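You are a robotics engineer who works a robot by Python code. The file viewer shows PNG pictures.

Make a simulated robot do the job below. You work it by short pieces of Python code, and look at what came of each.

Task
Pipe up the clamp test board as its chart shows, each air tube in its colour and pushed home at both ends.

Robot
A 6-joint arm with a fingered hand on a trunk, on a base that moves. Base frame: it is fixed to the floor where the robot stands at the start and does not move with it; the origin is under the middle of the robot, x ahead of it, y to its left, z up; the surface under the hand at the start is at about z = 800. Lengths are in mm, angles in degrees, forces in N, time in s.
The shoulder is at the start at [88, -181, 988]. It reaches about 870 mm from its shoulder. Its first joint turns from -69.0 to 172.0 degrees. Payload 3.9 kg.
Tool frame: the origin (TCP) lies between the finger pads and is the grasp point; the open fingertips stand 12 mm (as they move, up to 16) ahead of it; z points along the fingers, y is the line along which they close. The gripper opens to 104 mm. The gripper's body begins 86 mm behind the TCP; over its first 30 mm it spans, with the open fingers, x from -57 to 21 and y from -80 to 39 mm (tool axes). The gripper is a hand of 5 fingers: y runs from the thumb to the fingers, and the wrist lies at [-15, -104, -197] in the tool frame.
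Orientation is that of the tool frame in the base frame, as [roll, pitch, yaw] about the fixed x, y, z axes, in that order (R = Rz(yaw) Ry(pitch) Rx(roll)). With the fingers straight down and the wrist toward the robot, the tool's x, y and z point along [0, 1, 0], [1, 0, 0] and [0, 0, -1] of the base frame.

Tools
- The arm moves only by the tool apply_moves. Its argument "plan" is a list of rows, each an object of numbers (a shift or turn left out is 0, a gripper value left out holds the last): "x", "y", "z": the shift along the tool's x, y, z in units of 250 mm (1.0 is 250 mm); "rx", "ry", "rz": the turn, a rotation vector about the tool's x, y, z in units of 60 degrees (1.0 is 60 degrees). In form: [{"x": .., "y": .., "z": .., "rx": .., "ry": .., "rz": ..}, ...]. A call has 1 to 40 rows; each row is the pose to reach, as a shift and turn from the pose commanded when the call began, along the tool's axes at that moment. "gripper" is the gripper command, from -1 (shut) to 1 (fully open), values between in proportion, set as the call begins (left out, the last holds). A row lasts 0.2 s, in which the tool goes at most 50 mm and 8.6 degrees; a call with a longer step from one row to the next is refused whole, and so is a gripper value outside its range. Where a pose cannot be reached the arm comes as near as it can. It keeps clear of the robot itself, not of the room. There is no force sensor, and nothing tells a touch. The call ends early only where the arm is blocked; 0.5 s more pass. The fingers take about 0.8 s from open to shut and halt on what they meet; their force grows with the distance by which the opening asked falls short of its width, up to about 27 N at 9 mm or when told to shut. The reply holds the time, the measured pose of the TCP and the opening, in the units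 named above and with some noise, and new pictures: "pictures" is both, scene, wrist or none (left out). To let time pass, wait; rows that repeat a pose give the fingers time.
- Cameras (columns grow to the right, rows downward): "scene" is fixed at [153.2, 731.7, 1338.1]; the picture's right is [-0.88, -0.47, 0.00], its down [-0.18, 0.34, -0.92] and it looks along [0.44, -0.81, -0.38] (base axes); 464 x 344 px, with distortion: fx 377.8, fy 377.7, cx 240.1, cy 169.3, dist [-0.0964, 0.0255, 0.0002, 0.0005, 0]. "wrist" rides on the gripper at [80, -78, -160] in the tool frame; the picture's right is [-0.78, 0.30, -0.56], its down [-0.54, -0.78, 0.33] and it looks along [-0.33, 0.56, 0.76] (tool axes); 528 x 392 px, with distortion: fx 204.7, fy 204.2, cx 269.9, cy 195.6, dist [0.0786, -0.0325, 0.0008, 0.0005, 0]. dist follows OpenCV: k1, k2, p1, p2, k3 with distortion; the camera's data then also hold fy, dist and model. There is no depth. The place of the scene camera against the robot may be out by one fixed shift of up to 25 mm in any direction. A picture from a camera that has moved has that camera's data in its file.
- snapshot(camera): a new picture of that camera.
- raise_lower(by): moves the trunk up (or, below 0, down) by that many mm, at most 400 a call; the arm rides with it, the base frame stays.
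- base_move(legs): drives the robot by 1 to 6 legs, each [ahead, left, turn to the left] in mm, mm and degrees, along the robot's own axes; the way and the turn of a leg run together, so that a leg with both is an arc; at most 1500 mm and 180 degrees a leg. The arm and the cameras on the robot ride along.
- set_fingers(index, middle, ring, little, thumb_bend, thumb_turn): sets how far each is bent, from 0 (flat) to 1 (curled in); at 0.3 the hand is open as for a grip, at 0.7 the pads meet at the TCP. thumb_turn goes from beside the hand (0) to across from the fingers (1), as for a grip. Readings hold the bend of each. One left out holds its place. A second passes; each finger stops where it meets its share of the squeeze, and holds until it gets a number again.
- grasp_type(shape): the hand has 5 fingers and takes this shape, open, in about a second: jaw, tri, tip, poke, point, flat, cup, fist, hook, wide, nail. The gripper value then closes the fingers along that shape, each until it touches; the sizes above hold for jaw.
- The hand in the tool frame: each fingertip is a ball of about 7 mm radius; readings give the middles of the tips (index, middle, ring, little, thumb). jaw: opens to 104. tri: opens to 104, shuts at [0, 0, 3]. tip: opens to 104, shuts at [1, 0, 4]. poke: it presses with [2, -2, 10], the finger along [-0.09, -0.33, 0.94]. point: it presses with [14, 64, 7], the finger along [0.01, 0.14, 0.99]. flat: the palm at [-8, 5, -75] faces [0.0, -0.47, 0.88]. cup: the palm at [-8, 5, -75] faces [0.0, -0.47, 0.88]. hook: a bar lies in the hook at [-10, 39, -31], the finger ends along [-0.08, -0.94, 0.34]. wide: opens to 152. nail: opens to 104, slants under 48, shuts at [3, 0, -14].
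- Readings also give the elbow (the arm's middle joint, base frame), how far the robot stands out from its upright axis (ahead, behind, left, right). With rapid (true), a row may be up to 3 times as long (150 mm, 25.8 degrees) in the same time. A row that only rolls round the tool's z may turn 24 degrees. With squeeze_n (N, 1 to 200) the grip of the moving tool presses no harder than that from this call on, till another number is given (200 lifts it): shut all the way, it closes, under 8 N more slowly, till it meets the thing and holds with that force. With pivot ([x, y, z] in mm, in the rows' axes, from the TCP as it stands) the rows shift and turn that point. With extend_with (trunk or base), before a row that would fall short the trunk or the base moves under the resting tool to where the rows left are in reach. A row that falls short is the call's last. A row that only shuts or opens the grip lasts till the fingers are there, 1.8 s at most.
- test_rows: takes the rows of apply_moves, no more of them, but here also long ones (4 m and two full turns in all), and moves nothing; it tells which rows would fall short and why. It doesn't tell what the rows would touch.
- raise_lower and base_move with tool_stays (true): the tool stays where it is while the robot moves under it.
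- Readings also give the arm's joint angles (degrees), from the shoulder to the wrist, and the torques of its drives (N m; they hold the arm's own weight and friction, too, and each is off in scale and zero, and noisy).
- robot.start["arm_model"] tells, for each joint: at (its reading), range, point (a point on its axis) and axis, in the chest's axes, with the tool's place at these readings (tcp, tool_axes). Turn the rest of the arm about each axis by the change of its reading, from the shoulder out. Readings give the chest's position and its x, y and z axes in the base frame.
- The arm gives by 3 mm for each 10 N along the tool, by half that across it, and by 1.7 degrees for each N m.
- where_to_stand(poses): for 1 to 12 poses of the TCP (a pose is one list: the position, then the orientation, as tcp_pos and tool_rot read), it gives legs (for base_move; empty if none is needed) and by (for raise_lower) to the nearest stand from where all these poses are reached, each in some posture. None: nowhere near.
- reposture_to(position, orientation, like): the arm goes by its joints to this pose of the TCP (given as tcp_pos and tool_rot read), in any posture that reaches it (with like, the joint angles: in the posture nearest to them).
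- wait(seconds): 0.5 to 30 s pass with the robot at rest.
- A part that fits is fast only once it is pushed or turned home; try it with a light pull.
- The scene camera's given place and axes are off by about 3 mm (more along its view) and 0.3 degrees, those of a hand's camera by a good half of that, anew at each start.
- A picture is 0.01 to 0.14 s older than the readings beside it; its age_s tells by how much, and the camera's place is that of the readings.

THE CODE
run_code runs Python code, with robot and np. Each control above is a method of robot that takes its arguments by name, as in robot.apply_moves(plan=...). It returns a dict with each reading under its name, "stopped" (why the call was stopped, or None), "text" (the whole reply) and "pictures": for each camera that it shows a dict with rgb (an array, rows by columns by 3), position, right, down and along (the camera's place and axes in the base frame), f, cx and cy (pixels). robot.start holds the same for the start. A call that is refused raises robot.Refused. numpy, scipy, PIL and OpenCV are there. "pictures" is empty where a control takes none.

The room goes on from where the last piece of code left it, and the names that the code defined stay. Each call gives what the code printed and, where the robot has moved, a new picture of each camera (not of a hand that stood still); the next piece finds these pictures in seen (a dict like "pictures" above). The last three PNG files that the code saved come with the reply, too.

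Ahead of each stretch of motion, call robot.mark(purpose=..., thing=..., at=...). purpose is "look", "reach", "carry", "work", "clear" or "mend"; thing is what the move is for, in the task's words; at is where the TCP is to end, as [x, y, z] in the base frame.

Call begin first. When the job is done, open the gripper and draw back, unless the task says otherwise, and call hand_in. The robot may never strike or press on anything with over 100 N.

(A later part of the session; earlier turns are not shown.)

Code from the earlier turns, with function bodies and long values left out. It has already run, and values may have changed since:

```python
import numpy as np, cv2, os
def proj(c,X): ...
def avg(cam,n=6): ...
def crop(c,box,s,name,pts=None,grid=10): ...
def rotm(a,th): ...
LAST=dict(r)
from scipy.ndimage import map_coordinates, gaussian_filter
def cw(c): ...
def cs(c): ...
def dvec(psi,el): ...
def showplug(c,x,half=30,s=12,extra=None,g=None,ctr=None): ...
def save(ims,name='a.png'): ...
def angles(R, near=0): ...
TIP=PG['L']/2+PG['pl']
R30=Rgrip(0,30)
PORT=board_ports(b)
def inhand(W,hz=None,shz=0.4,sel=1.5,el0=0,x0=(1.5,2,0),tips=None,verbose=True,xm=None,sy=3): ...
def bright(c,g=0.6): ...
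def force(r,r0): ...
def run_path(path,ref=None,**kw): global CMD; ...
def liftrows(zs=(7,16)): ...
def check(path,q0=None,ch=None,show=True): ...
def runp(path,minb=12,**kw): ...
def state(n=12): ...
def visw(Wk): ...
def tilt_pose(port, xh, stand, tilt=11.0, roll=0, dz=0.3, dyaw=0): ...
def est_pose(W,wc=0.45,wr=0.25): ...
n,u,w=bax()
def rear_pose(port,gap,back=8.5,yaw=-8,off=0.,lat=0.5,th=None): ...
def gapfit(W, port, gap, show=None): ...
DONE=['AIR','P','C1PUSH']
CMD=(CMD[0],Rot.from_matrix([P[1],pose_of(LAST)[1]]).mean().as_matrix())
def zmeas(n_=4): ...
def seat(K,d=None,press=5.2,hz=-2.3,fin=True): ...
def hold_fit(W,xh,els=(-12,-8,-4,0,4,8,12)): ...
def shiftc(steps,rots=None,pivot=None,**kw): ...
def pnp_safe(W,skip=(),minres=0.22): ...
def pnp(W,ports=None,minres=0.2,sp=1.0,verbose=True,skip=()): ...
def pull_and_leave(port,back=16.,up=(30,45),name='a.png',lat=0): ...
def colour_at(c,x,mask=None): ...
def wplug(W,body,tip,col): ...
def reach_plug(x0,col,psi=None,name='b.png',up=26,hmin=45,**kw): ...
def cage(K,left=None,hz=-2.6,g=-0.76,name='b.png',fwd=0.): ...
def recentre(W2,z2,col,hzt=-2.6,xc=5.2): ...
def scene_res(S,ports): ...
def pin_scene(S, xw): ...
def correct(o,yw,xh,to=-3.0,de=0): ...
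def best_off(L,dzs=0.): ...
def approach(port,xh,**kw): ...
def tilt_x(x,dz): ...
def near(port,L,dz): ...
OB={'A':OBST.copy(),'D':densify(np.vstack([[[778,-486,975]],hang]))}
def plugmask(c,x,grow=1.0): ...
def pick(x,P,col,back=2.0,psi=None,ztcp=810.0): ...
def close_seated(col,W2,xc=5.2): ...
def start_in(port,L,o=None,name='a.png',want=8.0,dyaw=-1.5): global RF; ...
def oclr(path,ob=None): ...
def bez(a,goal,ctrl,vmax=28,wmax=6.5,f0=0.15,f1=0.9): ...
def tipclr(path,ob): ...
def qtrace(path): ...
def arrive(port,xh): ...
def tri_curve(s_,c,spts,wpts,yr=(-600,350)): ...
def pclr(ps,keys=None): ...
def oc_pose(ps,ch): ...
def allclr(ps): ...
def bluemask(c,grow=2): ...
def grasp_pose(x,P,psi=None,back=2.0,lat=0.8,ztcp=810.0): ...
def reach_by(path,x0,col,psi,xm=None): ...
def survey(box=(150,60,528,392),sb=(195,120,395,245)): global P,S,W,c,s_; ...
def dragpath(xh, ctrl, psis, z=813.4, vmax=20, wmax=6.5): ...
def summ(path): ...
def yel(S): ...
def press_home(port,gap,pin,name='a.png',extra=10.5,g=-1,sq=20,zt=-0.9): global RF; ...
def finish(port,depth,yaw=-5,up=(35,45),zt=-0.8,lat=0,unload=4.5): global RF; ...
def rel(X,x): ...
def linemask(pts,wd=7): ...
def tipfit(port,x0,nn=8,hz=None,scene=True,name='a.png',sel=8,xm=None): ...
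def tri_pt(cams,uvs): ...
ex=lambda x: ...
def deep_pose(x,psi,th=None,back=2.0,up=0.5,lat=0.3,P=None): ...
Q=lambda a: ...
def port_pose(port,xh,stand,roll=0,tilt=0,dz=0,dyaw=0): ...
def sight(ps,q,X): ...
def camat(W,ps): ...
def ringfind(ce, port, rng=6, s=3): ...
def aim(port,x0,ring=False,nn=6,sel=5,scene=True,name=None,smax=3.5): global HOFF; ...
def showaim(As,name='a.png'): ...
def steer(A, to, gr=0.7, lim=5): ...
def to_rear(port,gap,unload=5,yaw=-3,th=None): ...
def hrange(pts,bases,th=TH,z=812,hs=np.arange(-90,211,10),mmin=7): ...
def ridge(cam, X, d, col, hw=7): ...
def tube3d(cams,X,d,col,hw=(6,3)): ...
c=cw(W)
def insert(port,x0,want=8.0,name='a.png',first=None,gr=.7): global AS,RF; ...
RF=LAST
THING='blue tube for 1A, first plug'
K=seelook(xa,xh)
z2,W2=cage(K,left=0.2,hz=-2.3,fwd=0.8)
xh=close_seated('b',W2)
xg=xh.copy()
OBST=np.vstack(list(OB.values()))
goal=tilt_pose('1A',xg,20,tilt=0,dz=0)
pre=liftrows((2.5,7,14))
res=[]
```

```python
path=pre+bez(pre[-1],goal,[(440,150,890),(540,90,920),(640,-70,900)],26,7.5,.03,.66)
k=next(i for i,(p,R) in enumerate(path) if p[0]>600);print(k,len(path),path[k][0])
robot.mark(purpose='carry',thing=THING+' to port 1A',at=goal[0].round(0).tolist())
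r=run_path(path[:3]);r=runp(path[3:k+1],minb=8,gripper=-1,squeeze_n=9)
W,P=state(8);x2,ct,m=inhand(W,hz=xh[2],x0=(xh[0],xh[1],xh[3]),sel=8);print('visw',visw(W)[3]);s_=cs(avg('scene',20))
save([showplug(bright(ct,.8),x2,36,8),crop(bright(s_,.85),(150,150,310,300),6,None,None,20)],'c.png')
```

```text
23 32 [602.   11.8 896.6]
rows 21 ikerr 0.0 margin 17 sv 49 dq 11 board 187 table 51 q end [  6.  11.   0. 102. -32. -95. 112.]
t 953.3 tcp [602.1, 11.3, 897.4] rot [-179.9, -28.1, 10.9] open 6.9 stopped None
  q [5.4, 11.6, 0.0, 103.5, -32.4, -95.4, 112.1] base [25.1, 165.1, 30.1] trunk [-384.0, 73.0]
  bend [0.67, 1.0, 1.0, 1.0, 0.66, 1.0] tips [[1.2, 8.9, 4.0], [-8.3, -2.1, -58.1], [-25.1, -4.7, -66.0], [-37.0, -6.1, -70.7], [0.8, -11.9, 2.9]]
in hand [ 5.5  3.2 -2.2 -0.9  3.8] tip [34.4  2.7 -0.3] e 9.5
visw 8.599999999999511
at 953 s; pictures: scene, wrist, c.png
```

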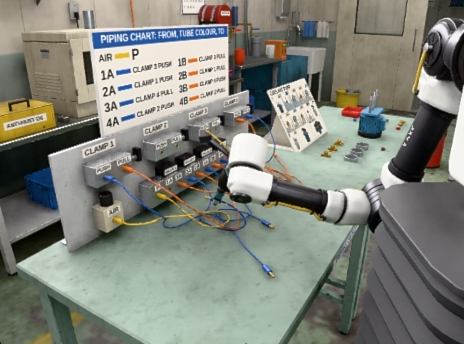

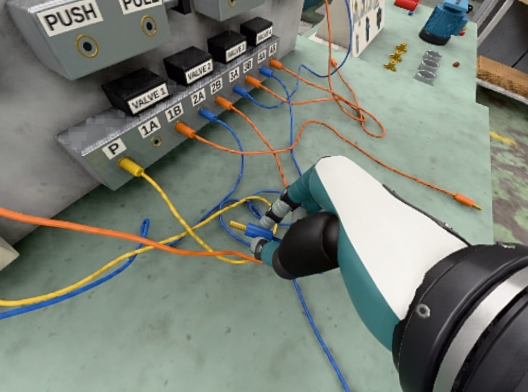

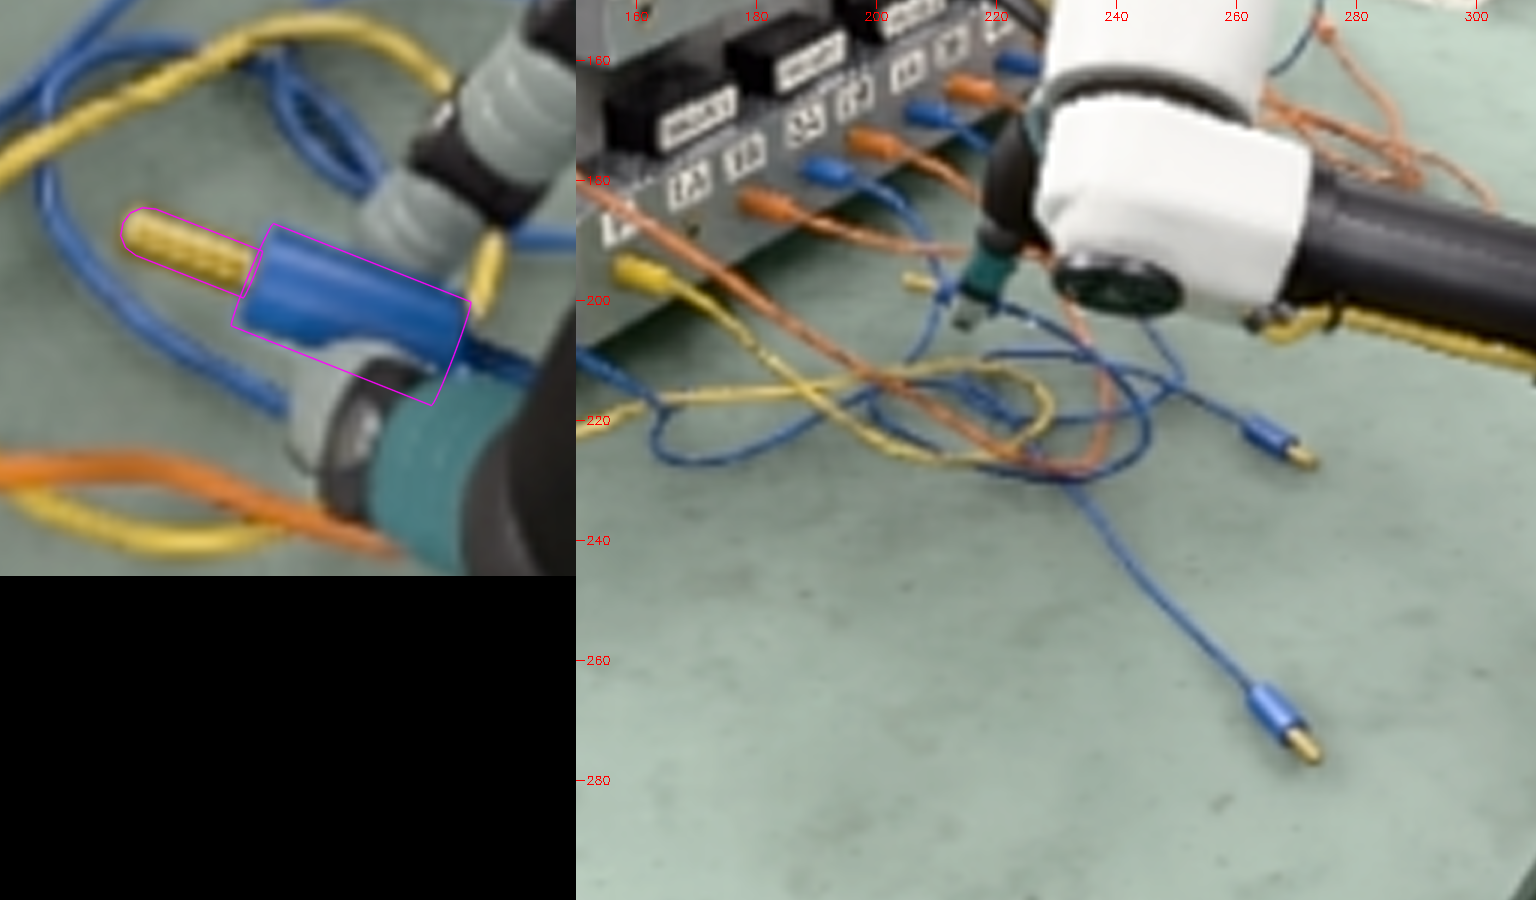

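```python
def insert(port,x0,want=8.0,name='a.png',first=None,gr=.6):
    global RF,AS
    AS=[]
    try:
        A=first or aim(port,x0,ring=True,sel=8);AS.append(A);assert 6.8<A['vw']<11.3 and A['e']<15 and np.abs(A['o'][1:]).max()<9,'look at the plug'
        r=steer(A,-4.2,gr=gr);A=aim(port,A['x'],ring=True,nn=10);AS.append(A);assert 6.8<A['vw']<11.3 and np.abs(A['o'][1:]).max()<2.6,'aim again'
        RF=LAST;o=A['o'];x=A['x'];robot.mark(purpose='work',thing='push the plug into port '+port,at=(CMD[0]+13*n).round(0).tolist())
        T=3.0-o[0];r=shiftc([(min(1.5,T*.25),-o[1]*.85,-o[2]*.85),(T*.6,-o[1]*.85,-o[2]*.85),(T,-o[1]*.85,-o[2]*.85)])
        A=aim(port,x,scene=False);AS.append(A);F=force(r,RF);print('F',F);assert A['o'][0]>1.8 and abs(A['x'][0]-x[0])<1.2 and F[0]<3,'not in the mouth'
        for T in (4.5,4.0,3.5):
            c_=-np.clip(A['cen'][1:]-A['o'][1:],-2,2)*[.6,.3]+[.4,0]
            r=shiftc([(T*f,c_[0]*min(1,1.5*f),c_[1]*min(1,1.5*f)) for f in (.5,1)]);A=aim(port,A['x'],scene=False,sel=3);AS.append(A);F=force(r,RF);print('F',F,r['fingertips'][0],r['fingertips'][4])
            if A['o'][0]>want or not 7.0<A['vw']<11.8 or A['x'][0]<x[0]-2.6 or F[0]>6.5:break
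    finally:
        if AS:showaim([AS[0]]+AS[1:2]+AS[2:][-1:],name)
    return A
xh=x2.copy();xh[1]=2.4;xh[4]=2.5
goal=tilt_pose('1A',xh,20,tilt=0,dz=0)
path=bez(CMD,goal,[(650,-35,895),(705,-45,868)],24,6,0,.7);assert summ(path)
r=runp(path,minb=8)
A=insert('1A',xh)
```

```text
rows 9 ikerr 0.0 margin 19 sv 75 dq 8 board 39 table 62 q end [ 33.  19.   0.  53. -28. -81. 124.]
obst 9.0 pin 30
rows 9 ikerr 0.0 margin 19 sv 75 dq 8 board 39 table 62 q end [ 33.  19.   0.  53. -28. -81. 124.]
t 956.2 tcp [748.7, -44.9, 857.5] rot [-179.7, -25.6, -2.0] open 6.8 stopped None
  q [32.1, 19.0, 0.0, 55.0, -27.4, -82.1, 123.9] base [25.1, 165.1, 30.1] trunk [-384.0, 73.0]
  bend [0.67, 1.0, 1.0, 1.0, 0.66, 1.0] tips [[1.2, 8.9, 4.0], [-8.3, -2.1, -58.1], [-25.1, -4.7, -66.0], [-37.0, -6.1, -70.7], [1.4, -13.3, 2.8]]
ring [-0.3 -2.4] 0.59 0.75 hand off [ 0.6 -0.6  0.4]
in hand [ 5.8  2.8 -2.3 -0.8  5.2] e 5.7 tip [-19.4  -0.1   0.6] yaw 0.0 el 2.7 visw 8.7 centre [-0.1 -0.6]
pin above fit -8.8 mm (contrast 0)
   with scene: tip [-19.4  -1.7  -3.2] yaw -2.0 el -2.1
ring [1.6 1.9] 0.52 0.40 hand off [-0.5 -0.7  0.2]
in hand [ 5.8  2.9 -2.3 -1.4  4.6] e 5.1 tip [-3.7  1.9  4.5] yaw 0.7 el 3.5 visw 8.6 centre [1.6 2.9]
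pin above fit -3.9 mm (contrast 2)
   with scene: tip [-3.7  0.3  0.6] yaw -1.3 el -1.3
in hand [ 4.7  2.8 -2.3 -1.4  4.5] e 5.1 tip [ 0.2 -0.2  2.9] yaw 0.6 el 3.3 visw 8.6 centre [-0.5  1.4]
F [ 5.3 -0.3 -0.6]
Traceback (most recent call last):
  File "code508", line 21, in <module>
    A=insert('1A',xh)
  File "code508", line 9, in insert
    A=aim(port,x,scene=False);AS.append(A);F=force(r,RF);print('F',F);assert A['o'][0]>1.8 and abs(A['x'][0]-x[0])<1.2 and F[0]<3,'not in the mouth'
                                                                             ^^^^^^^^^^^^^^^^^^^^^^^^^^^^^^^^^^^^^^^^^^^^^^^^^^^^
AssertionError: not in the mouth
at 958 s; pictures: scene, wrist, a.png
```

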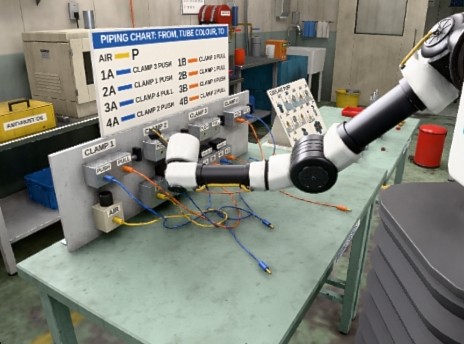

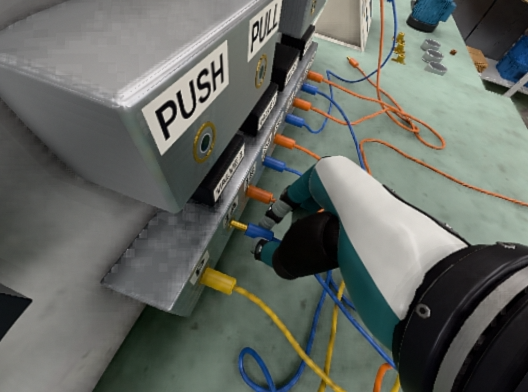

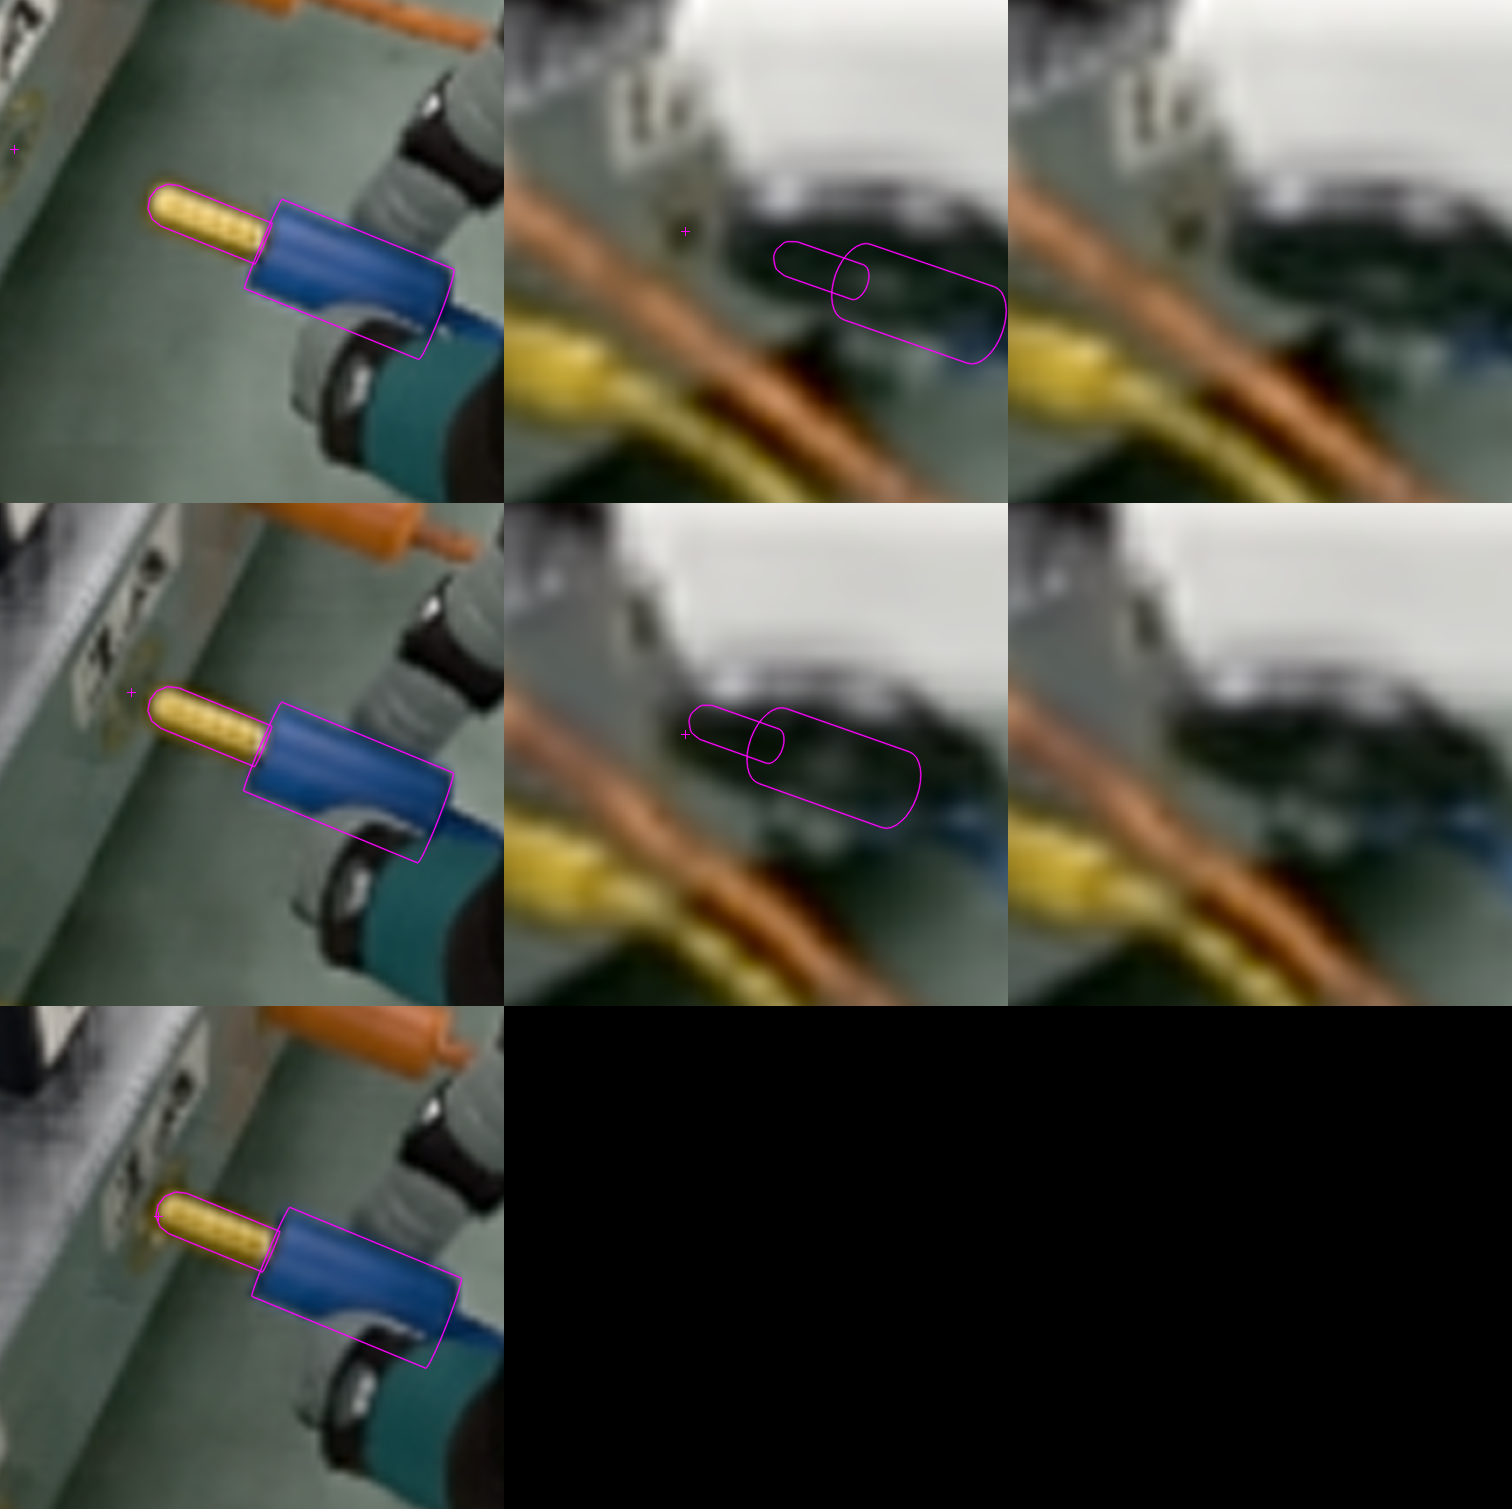

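```python
def pin_scene(S,xw):
    d=dvec(xw[3],xw[4]);f=S['rgb'].astype(float);Y=f[...,0]-f[...,2];zs=np.arange(-9,9.1,.5);prof=np.zeros(len(zs))
    for s in np.linspace(19,26,5):
        uv=proj(S,xw[:3]+s*d+np.outer(zs,w));prof+=map_coordinates(Y,[uv[:,1],uv[:,0]],order=3)/5
    base=np.linspace(prof[:3].mean(),prof[-3:].mean(),len(zs));p=prof-base;wt=np.maximum(p-.35*p.max(),0);z=(wt*zs).sum()/max(wt.sum(),1e-6);print('pin above fit %.1f mm (contrast %.0f)'%(z,p.max()))
    return z if p.max()>=14 else 0.
x=AS[1]['x'];pv=R30.T@(x[:3]+(TIP-2.9)*dvec(x[3],x[4]));p0,R0=CMD
def rollshift(D,roll,el=0,yaw=0):
    Q=rotm(n,np.radians(roll))@rotm(w,np.radians(yaw))@rotm(-u,np.radians(el));v=R0@pv
    return (p0+D[0]*n+D[1]*u+D[2]*w+v-Q@v,Q@R0)
path=[rollshift((-4,0,0),0),rollshift((-8,0,-1.5),3,-1),rollshift((-8,0,-2.8),5.5,-2)]
print(angles(path[-1][1],0),angles(tilt_pose('1A',xh,4,tilt=0,roll=5.5)[1],0),allclr(path[-1]),allclr(rollshift((6,0,-2.8),5.5,-2)))
robot.mark(purpose='mend',thing='free the pin from the face at port 1A',at=path[-1][0].round(0).tolist())
r=runp(path,minb=6)
A=aim('1A',x,ring=True,nn=12,sel=6);showaim([A],'a.png')
```

```text
[-0.5 25.   5.6] [-1.7 25.6  5.5] ([35.0, 21.0, 0.0, 52.0, -21.0, -79.0, 122.0], 'mg 36 sv 73 board 29 table 44', {0: (13, [760.0, -85.0, 855.0]), 2: (5, [760.0, -85.0, 855.0]), 5: (19, [744.0, -84.0, 854.0]), 6: (19, [728.0, -84.0, 851.0])}) ([39.0, 21.0, 0.0, 45.0, -22.0, -76.0, 122.0], 'mg 39 sv 64 board 15 table 44', {0: (12, [776.0, -86.0, 855.0]), 2: (5, [776.0, -86.0, 855.0]), 5: (18, [752.0, -85.0, 855.0]), 6: (17, [736.0, -84.0, 853.0]), 19: (15, [713.0, 93.0, 942.0])})
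rows 3 ikerr 0.0 margin 36 sv 69 dq 4 board 25 table 58 q end [ 35.  21.   0.  52. -21. -79. 122.]
t 959.6 tcp [762.4, -46.5, 856.4] rot [-173.6, -25.0, -3.5] open 6.9 stopped None
  q [34.2, 21.1, 0.0, 53.2, -20.6, -79.8, 122.0] base [25.1, 165.1, 30.1] trunk [-384.0, 73.0]
  bend [0.67, 1.0, 1.0, 1.0, 0.66, 1.0] tips [[1.2, 8.9, 4.0], [-8.3, -2.1, -58.1], [-25.1, -4.7, -66.0], [-37.0, -6.1, -70.7], [1.0, -13.6, 2.8]]
ring [-1.2 -4.8] 0.41 0.57 hand off [ 0.9 -0.2  0.2]
in hand [ 5.5  3.1 -2.3 -1.8  5.1] e 5.5 tip [-4.3  0.8  0.5] yaw -0.0 el 2.0 visw 8.6 centre [ 0.8 -0.4]
pin above fit 0.2 mm (contrast 17)
   with scene: tip [-4.3  0.8  0.7] yaw 0.1 el 2.2
at 960 s; pictures: scene, wrist, a.png
```

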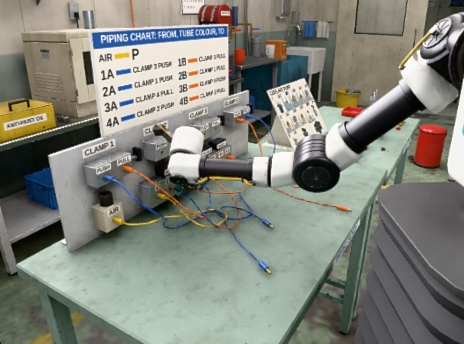

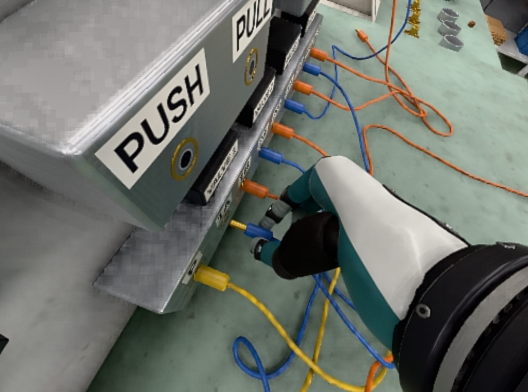

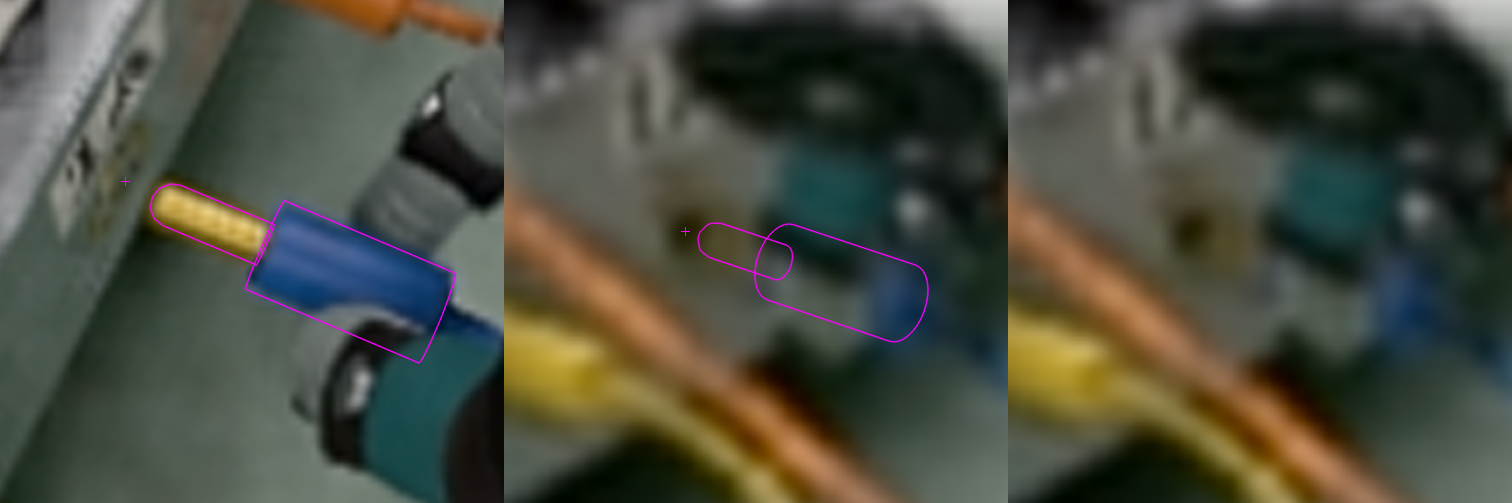

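```python
def push_in(port,A,want=8.0,name='a.png',g=.9):
    global RF,AS
    AS=[A]
    try:
        RF=LAST;o=A['o'];x=A['x'];robot.mark(purpose='work',thing='push the plug into port '+port,at=(CMD[0]+13*n).round(0).tolist())
        T=3.0-o[0];r=shiftc([(min(1.5,T*.25),-o[1]*g,-o[2]*g),(T*.6,-o[1]*g,-o[2]*g),(T,-o[1]*g,-o[2]*g)])
        A=aim(port,x,scene=False);AS.append(A);F=force(r,RF);print('F',F);assert A['o'][0]>1.8 and abs(A['x'][0]-x[0])<1.2 and F[0]<3,'not in the mouth'
        for T in (4.5,4.0,3.5):
            c_=-np.clip(A['cen'][1:]-A['o'][1:],-2,2)*[.6,.3]+[.4,0]
            r=shiftc([(T*f,c_[0]*min(1,1.5*f),c_[1]*min(1,1.5*f)) for f in (.5,1)]);A=aim(port,A['x'],scene=False,sel=3);AS.append(A);F=force(r,RF);print('F',F,r['fingertips'][0],r['fingertips'][4])
            if A['o'][0]>want or not 7.0<A['vw']<11.8 or A['x'][0]<x[0]-2.6 or F[0]>6.5:break
    finally:
        showaim(AS[:2]+AS[2:][-1:],name)
    return A
A=push_in('1A',A)
```

```text
in hand [ 5.3  3.3 -2.3 -1.   4.9] e 5.2 tip [2.8 0.1 0.4] yaw 0.8 el 1.9 visw 9.0 centre [-0.3 -0.4]
F [ 1.4 -0.5  0. ]
in hand [ 4.5  3.2 -2.3 -2.1  4.5] e 5.2 tip [6.  0.3 0.3] yaw -0.3 el 1.2 visw 9.0 centre [ 0.4 -0.2]
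F [3.2 0.7 1. ] [1.2, 8.9, 4.0] [-0.1, -13.6, 2.7]
in hand [ 3.5  3.3 -2.3 -1.5  3.8] e 5.4 tip [7.6 0.8 0.6] yaw 0.3 el 0.5 visw 8.8 centre [0.7 0.3]
F [6.9 0.9 1.3] [1.2, 8.9, 4.0] [-0.7, -12.5, 3.0]
at 962 s; pictures: scene, wrist, a.png
```

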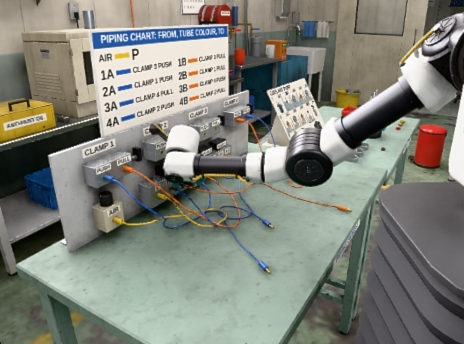

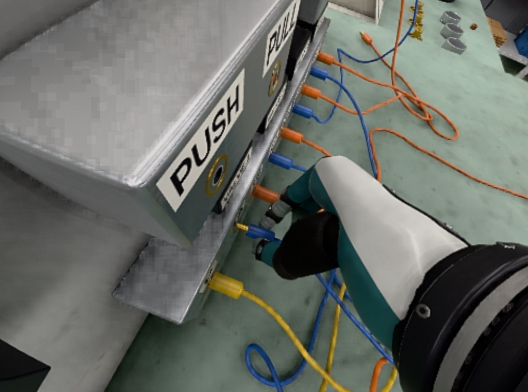

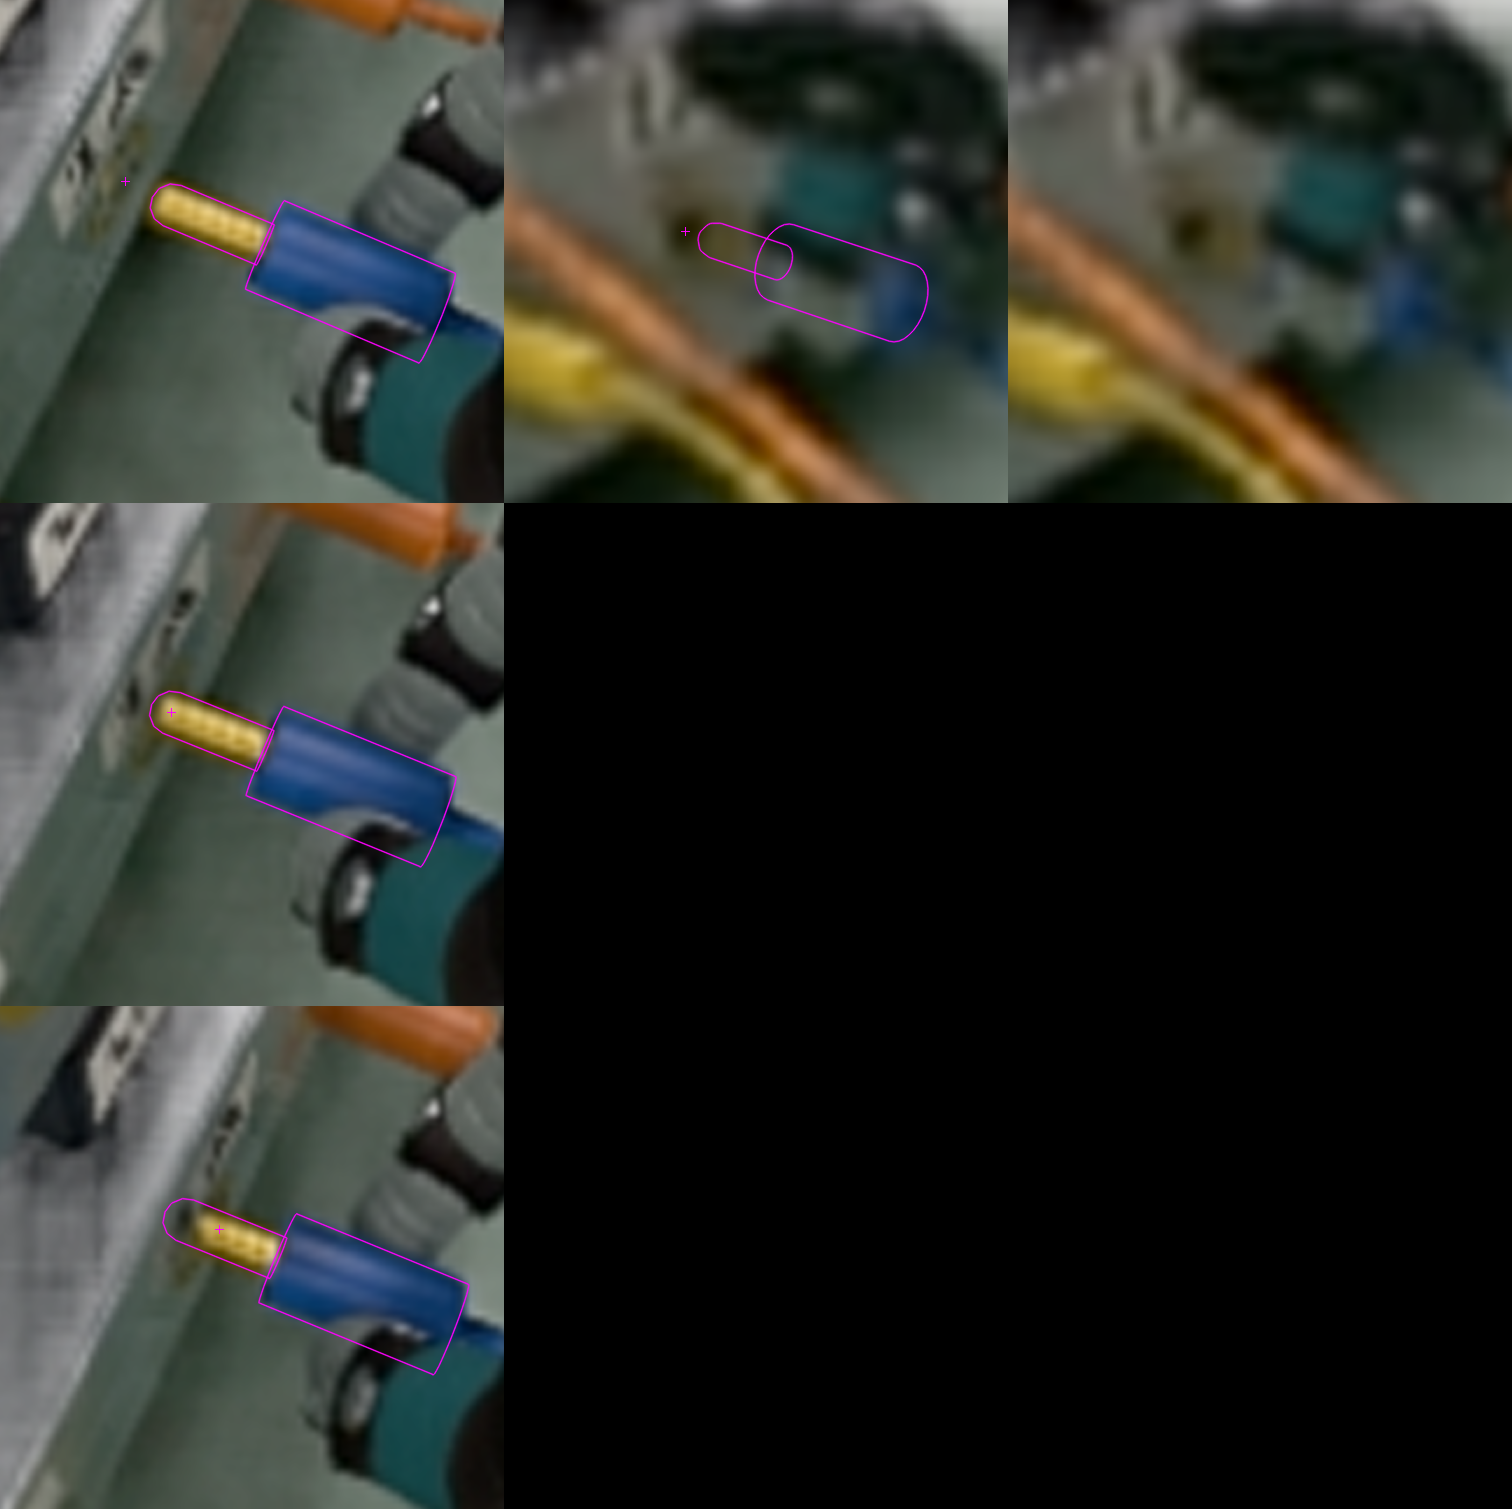

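```python
r=shiftc([(0,0,0),(1.7,.2,-.2),(3.4,.4,-.4)],gripper=-1,squeeze_n=13)
A=aim('1A',A['x'],scene=False,sel=3);print('F',force(r,RF),r['fingertips'][0],r['fingertips'][4]);showaim([A],'a.png')
```

```text
in hand [ 2.   2.6 -2.3 -0.5  4.3] e 5.1 tip [ 8.5  0.7 -0.4] yaw 1.2 el 1.0 visw 8.3 centre [ 0.2 -0.9]
F [11.   0.8 -0.4] [2.3, 10.0, 3.5] [-2.4, -11.2, 2.4]
at 963 s; pictures: scene, wrist, a.png
```

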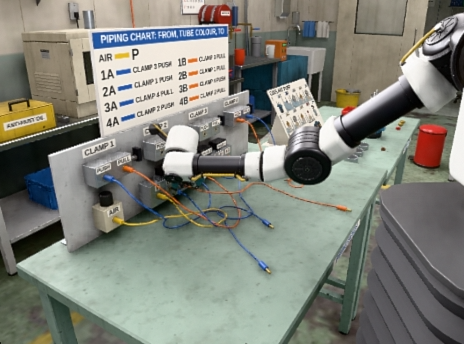

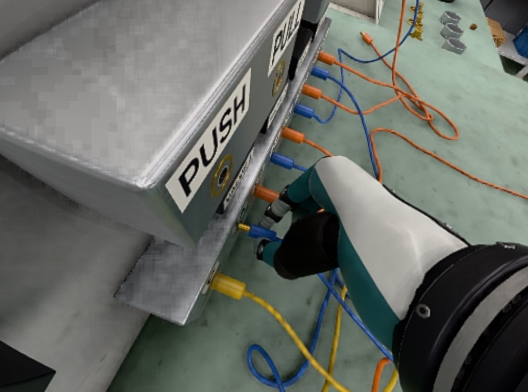

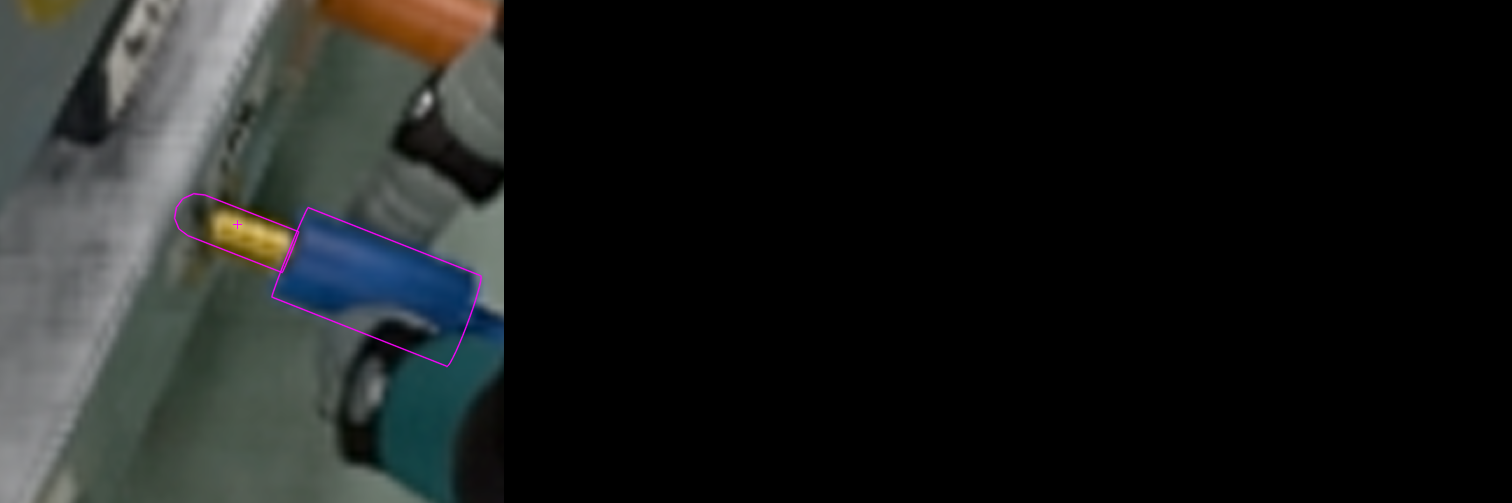

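```python
W,P=state(14);S=avg('scene',50);s_=cs(S);ce=camat(W,est_pose(W))
pts=[PORT['1A']-k*n for k in (0,10,20,35,50)]
save([crop(bright(s_,.7),(160,176,192,200),28,None,proj(s_,pts),0),crop(bright(cw(W),.7),(228,180,288,250),12,None,proj(ce,pts+[PORT['1B']-k*n for k in (0,10,25)]),0)],'a.png'); print(est_pose(W)[0],CMD[0]); gapfit(W,'1A',9)
```

```text
[778.8 -46.7 856.2] [780.9 -45.6 857.1]
gap 9.8 left 0.6 yaw 0.8 pinch [-21.8  -2.6  -3. ]
at 963 s; pictures: a.png
```

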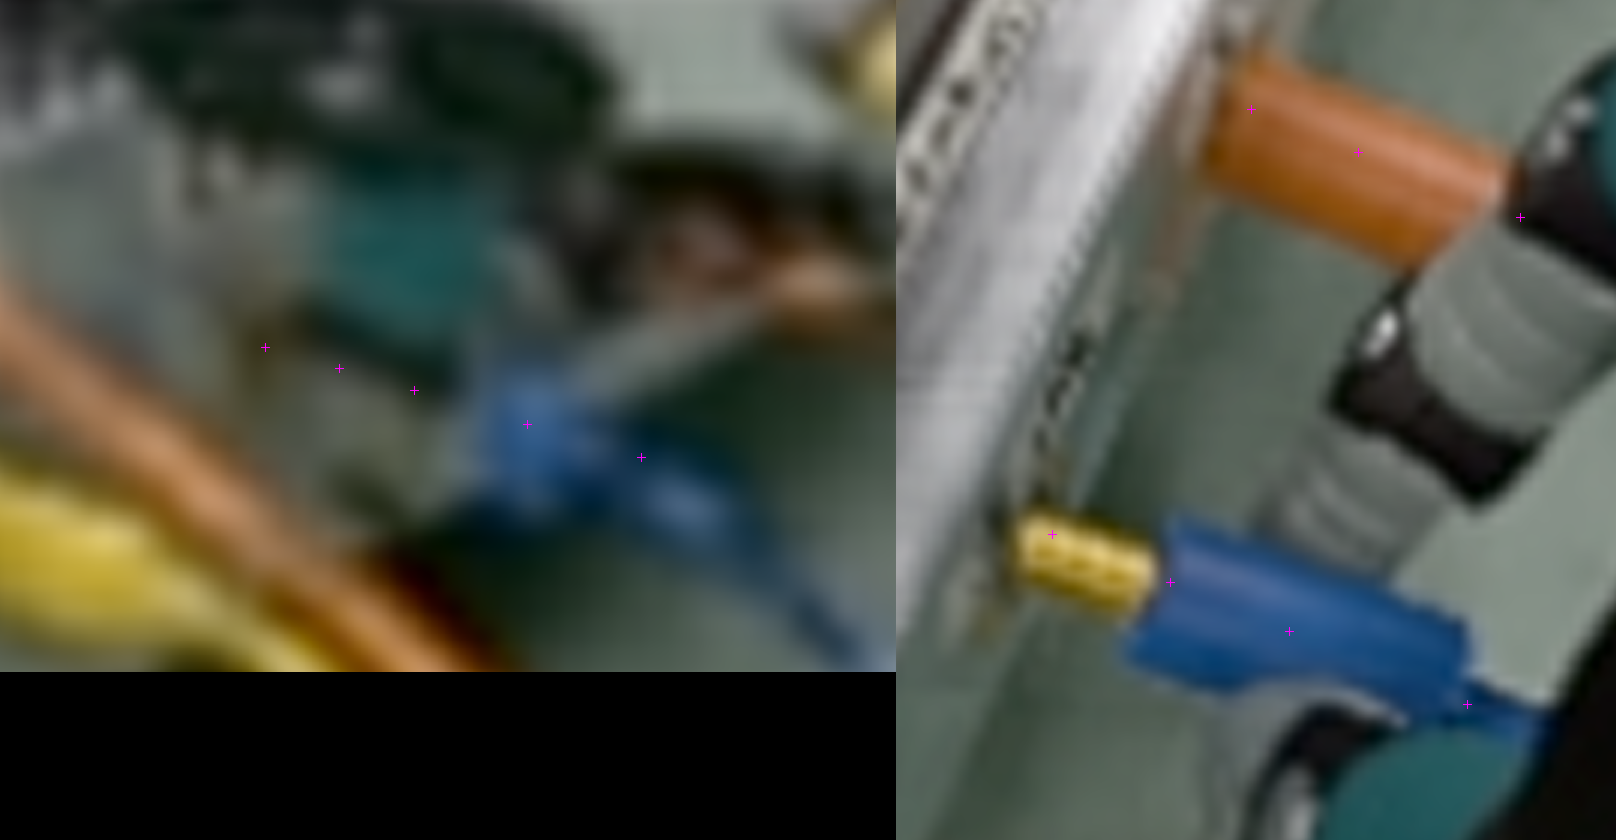

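```python
r=shiftc([(-2.5,.6,.6),(-3.5,1.3,1.3),(-1.5,1.6,1.4),(0.5,1.8,1.5)])
A=aim('1A',A['x'],scene=False,sel=3);print('F',force(r,RF),r['fingertips'][0],r['fingertips'][4]);showaim([A],'a.png');gapfit(A['W'],'1A',8)
```

```text
in hand [ 3.2  1.6 -2.3 -3.4  4.1] e 5.3 tip [10.6  0.1  0.6] yaw -1.6 el 0.7 visw 8.6 centre [0.8 0.3]
F [7.3 1.2 0. ] [2.2, 9.7, 5.3] [0.5, -10.4, 1.7]
gap 7.4 left 0.3 yaw -1.1 pinch [-20.7  -1.1  -1.7]
at 964 s; pictures: scene, wrist, a.png
```

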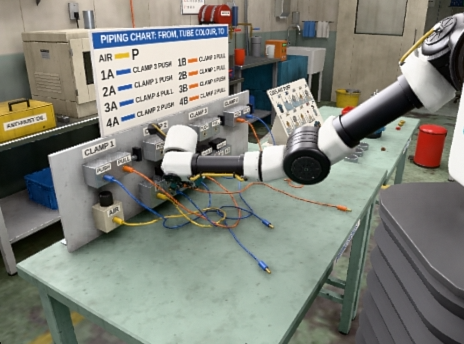

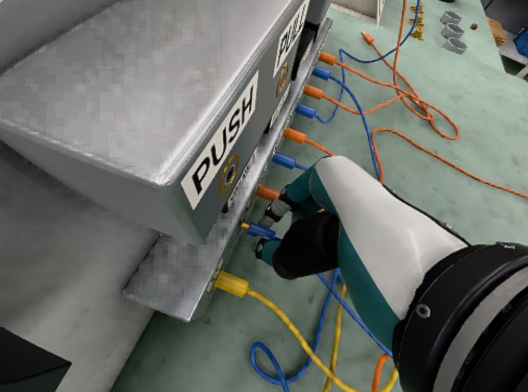

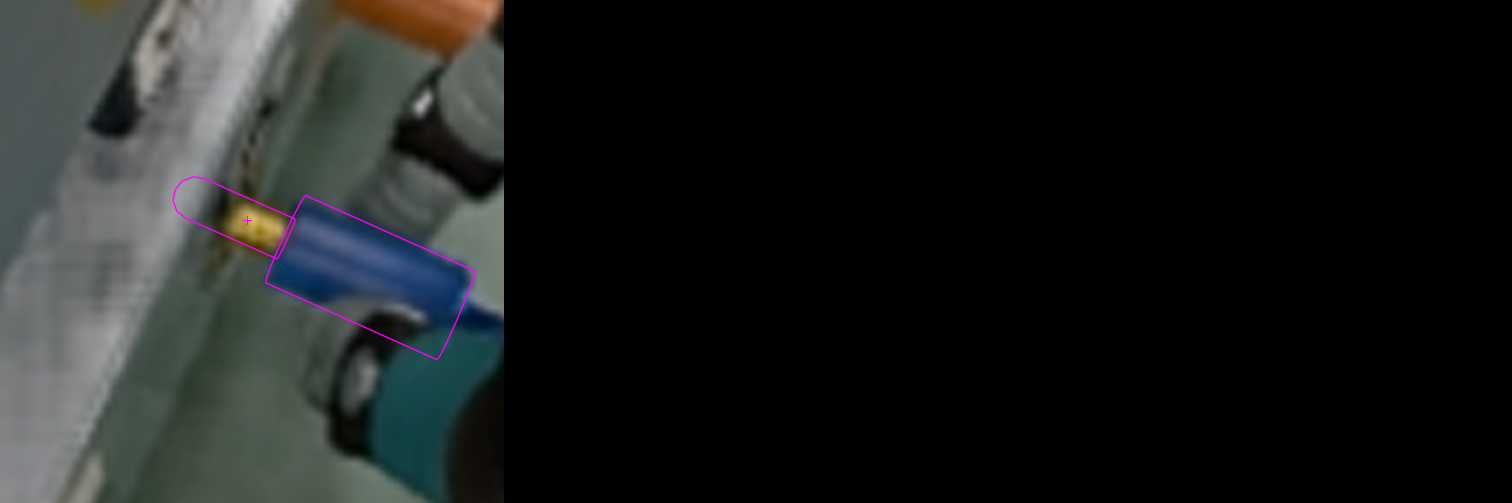

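```python
I=finish('1A',9.0,unload=3.5,zt=-1.6);print(I['gap'],DONE)
```

```text
rows 5 ikerr 0.0 margin 35 sv 62 dq 4 board 13 table 59 q end [ 38.  18.   0.  45. -31. -80. 131.]
gap 7.2 left 1.0 yaw -1.7 pinch [-39.6  -2.1  -0.2]
[2.4, 5.4, 5.4] [1.7, -10.1, 2.8]
F [22.7  1.3 -3.5] [0.9, 5.7, 4.5] [-0.2, -8.1, 3.9]
gap 0.5 left 1.3 yaw -1.3 pinch [-30.5   0.1  -1.2]
pull F [-3.8  0.9 -1.5] [1.5, 4.9, 5.4] [-0.2, -8.1, 3.9]
gap 0.0 left 0.5 yaw -1.2 pinch [-35.7  -1.6  -1.6]
pnp [0.1 0.2 0.4] {'C2PUSH': [-0.1, -0.0], 'C2PULL': [0.1, -0.1], 'C3PUSH': [0.0, 0.2]}
front (in,left,up) [ 0.1  0.4 -0. ] yaw -0.1 el 0.3 e 4.0 | centre in level frame [ 61.1   5.  -47.7]
measured - commanded [ 2.1 -0.3  0.9]
-0.06000517124178585 ['AIR', 'P', 'C1PUSH', '3A', 'C4PULL', '3B', 'C4PUSH', '4B', '2B', '2A', '4A', 'C1PULL', '1B', '1A']
at 974 s; pictures: scene, wrist, a.png, b.png
```

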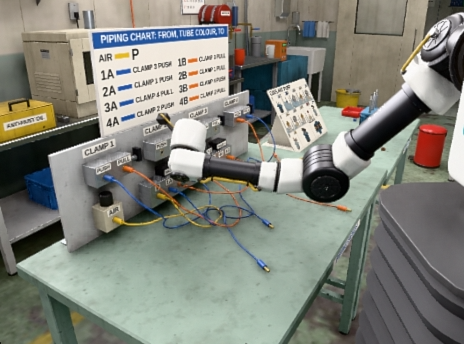

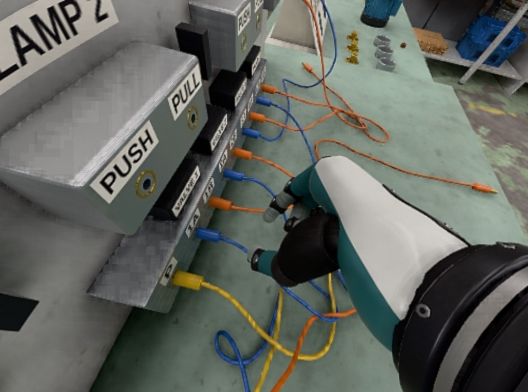

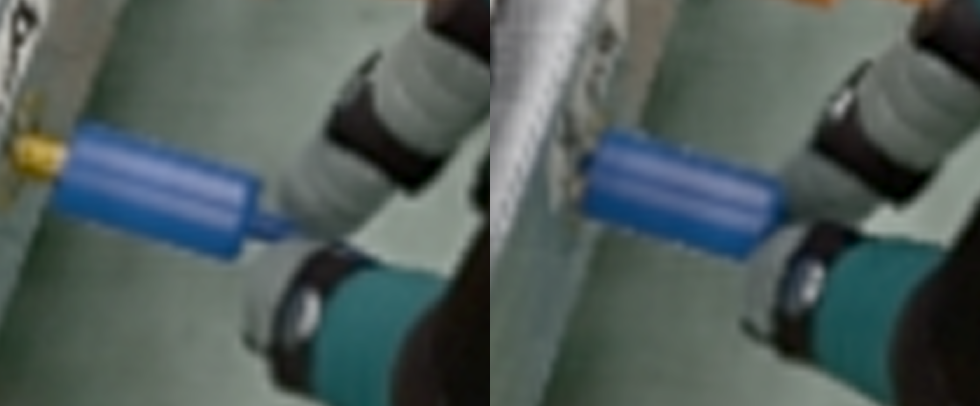

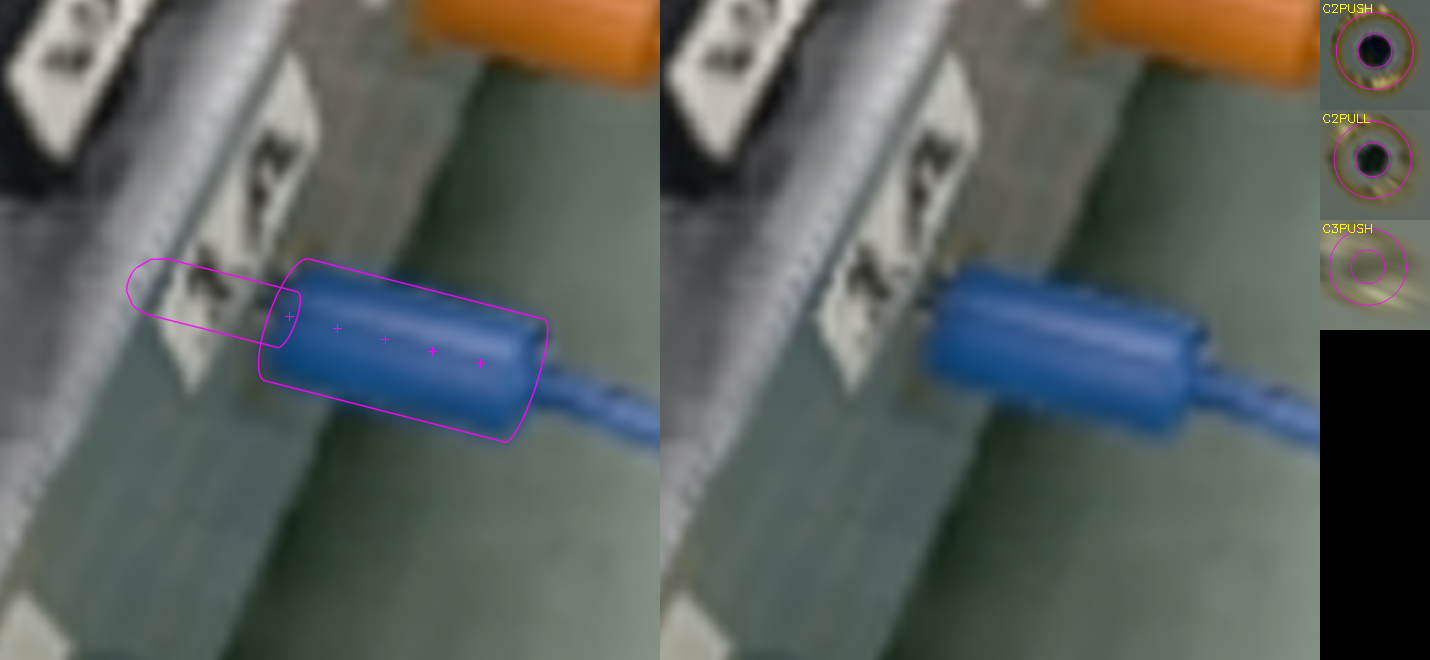

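```python
survey(box=(170,200,420,392),sb=(150,165,300,285))
crop(bright(c,.8),(240,0,528,220),4.5,'c.png',None,20);
```

```text
[728.5 -41.8 903.2] [25.1, 165.1, 30.1]
at 974 s; pictures: a.png, b.png, c.png
```

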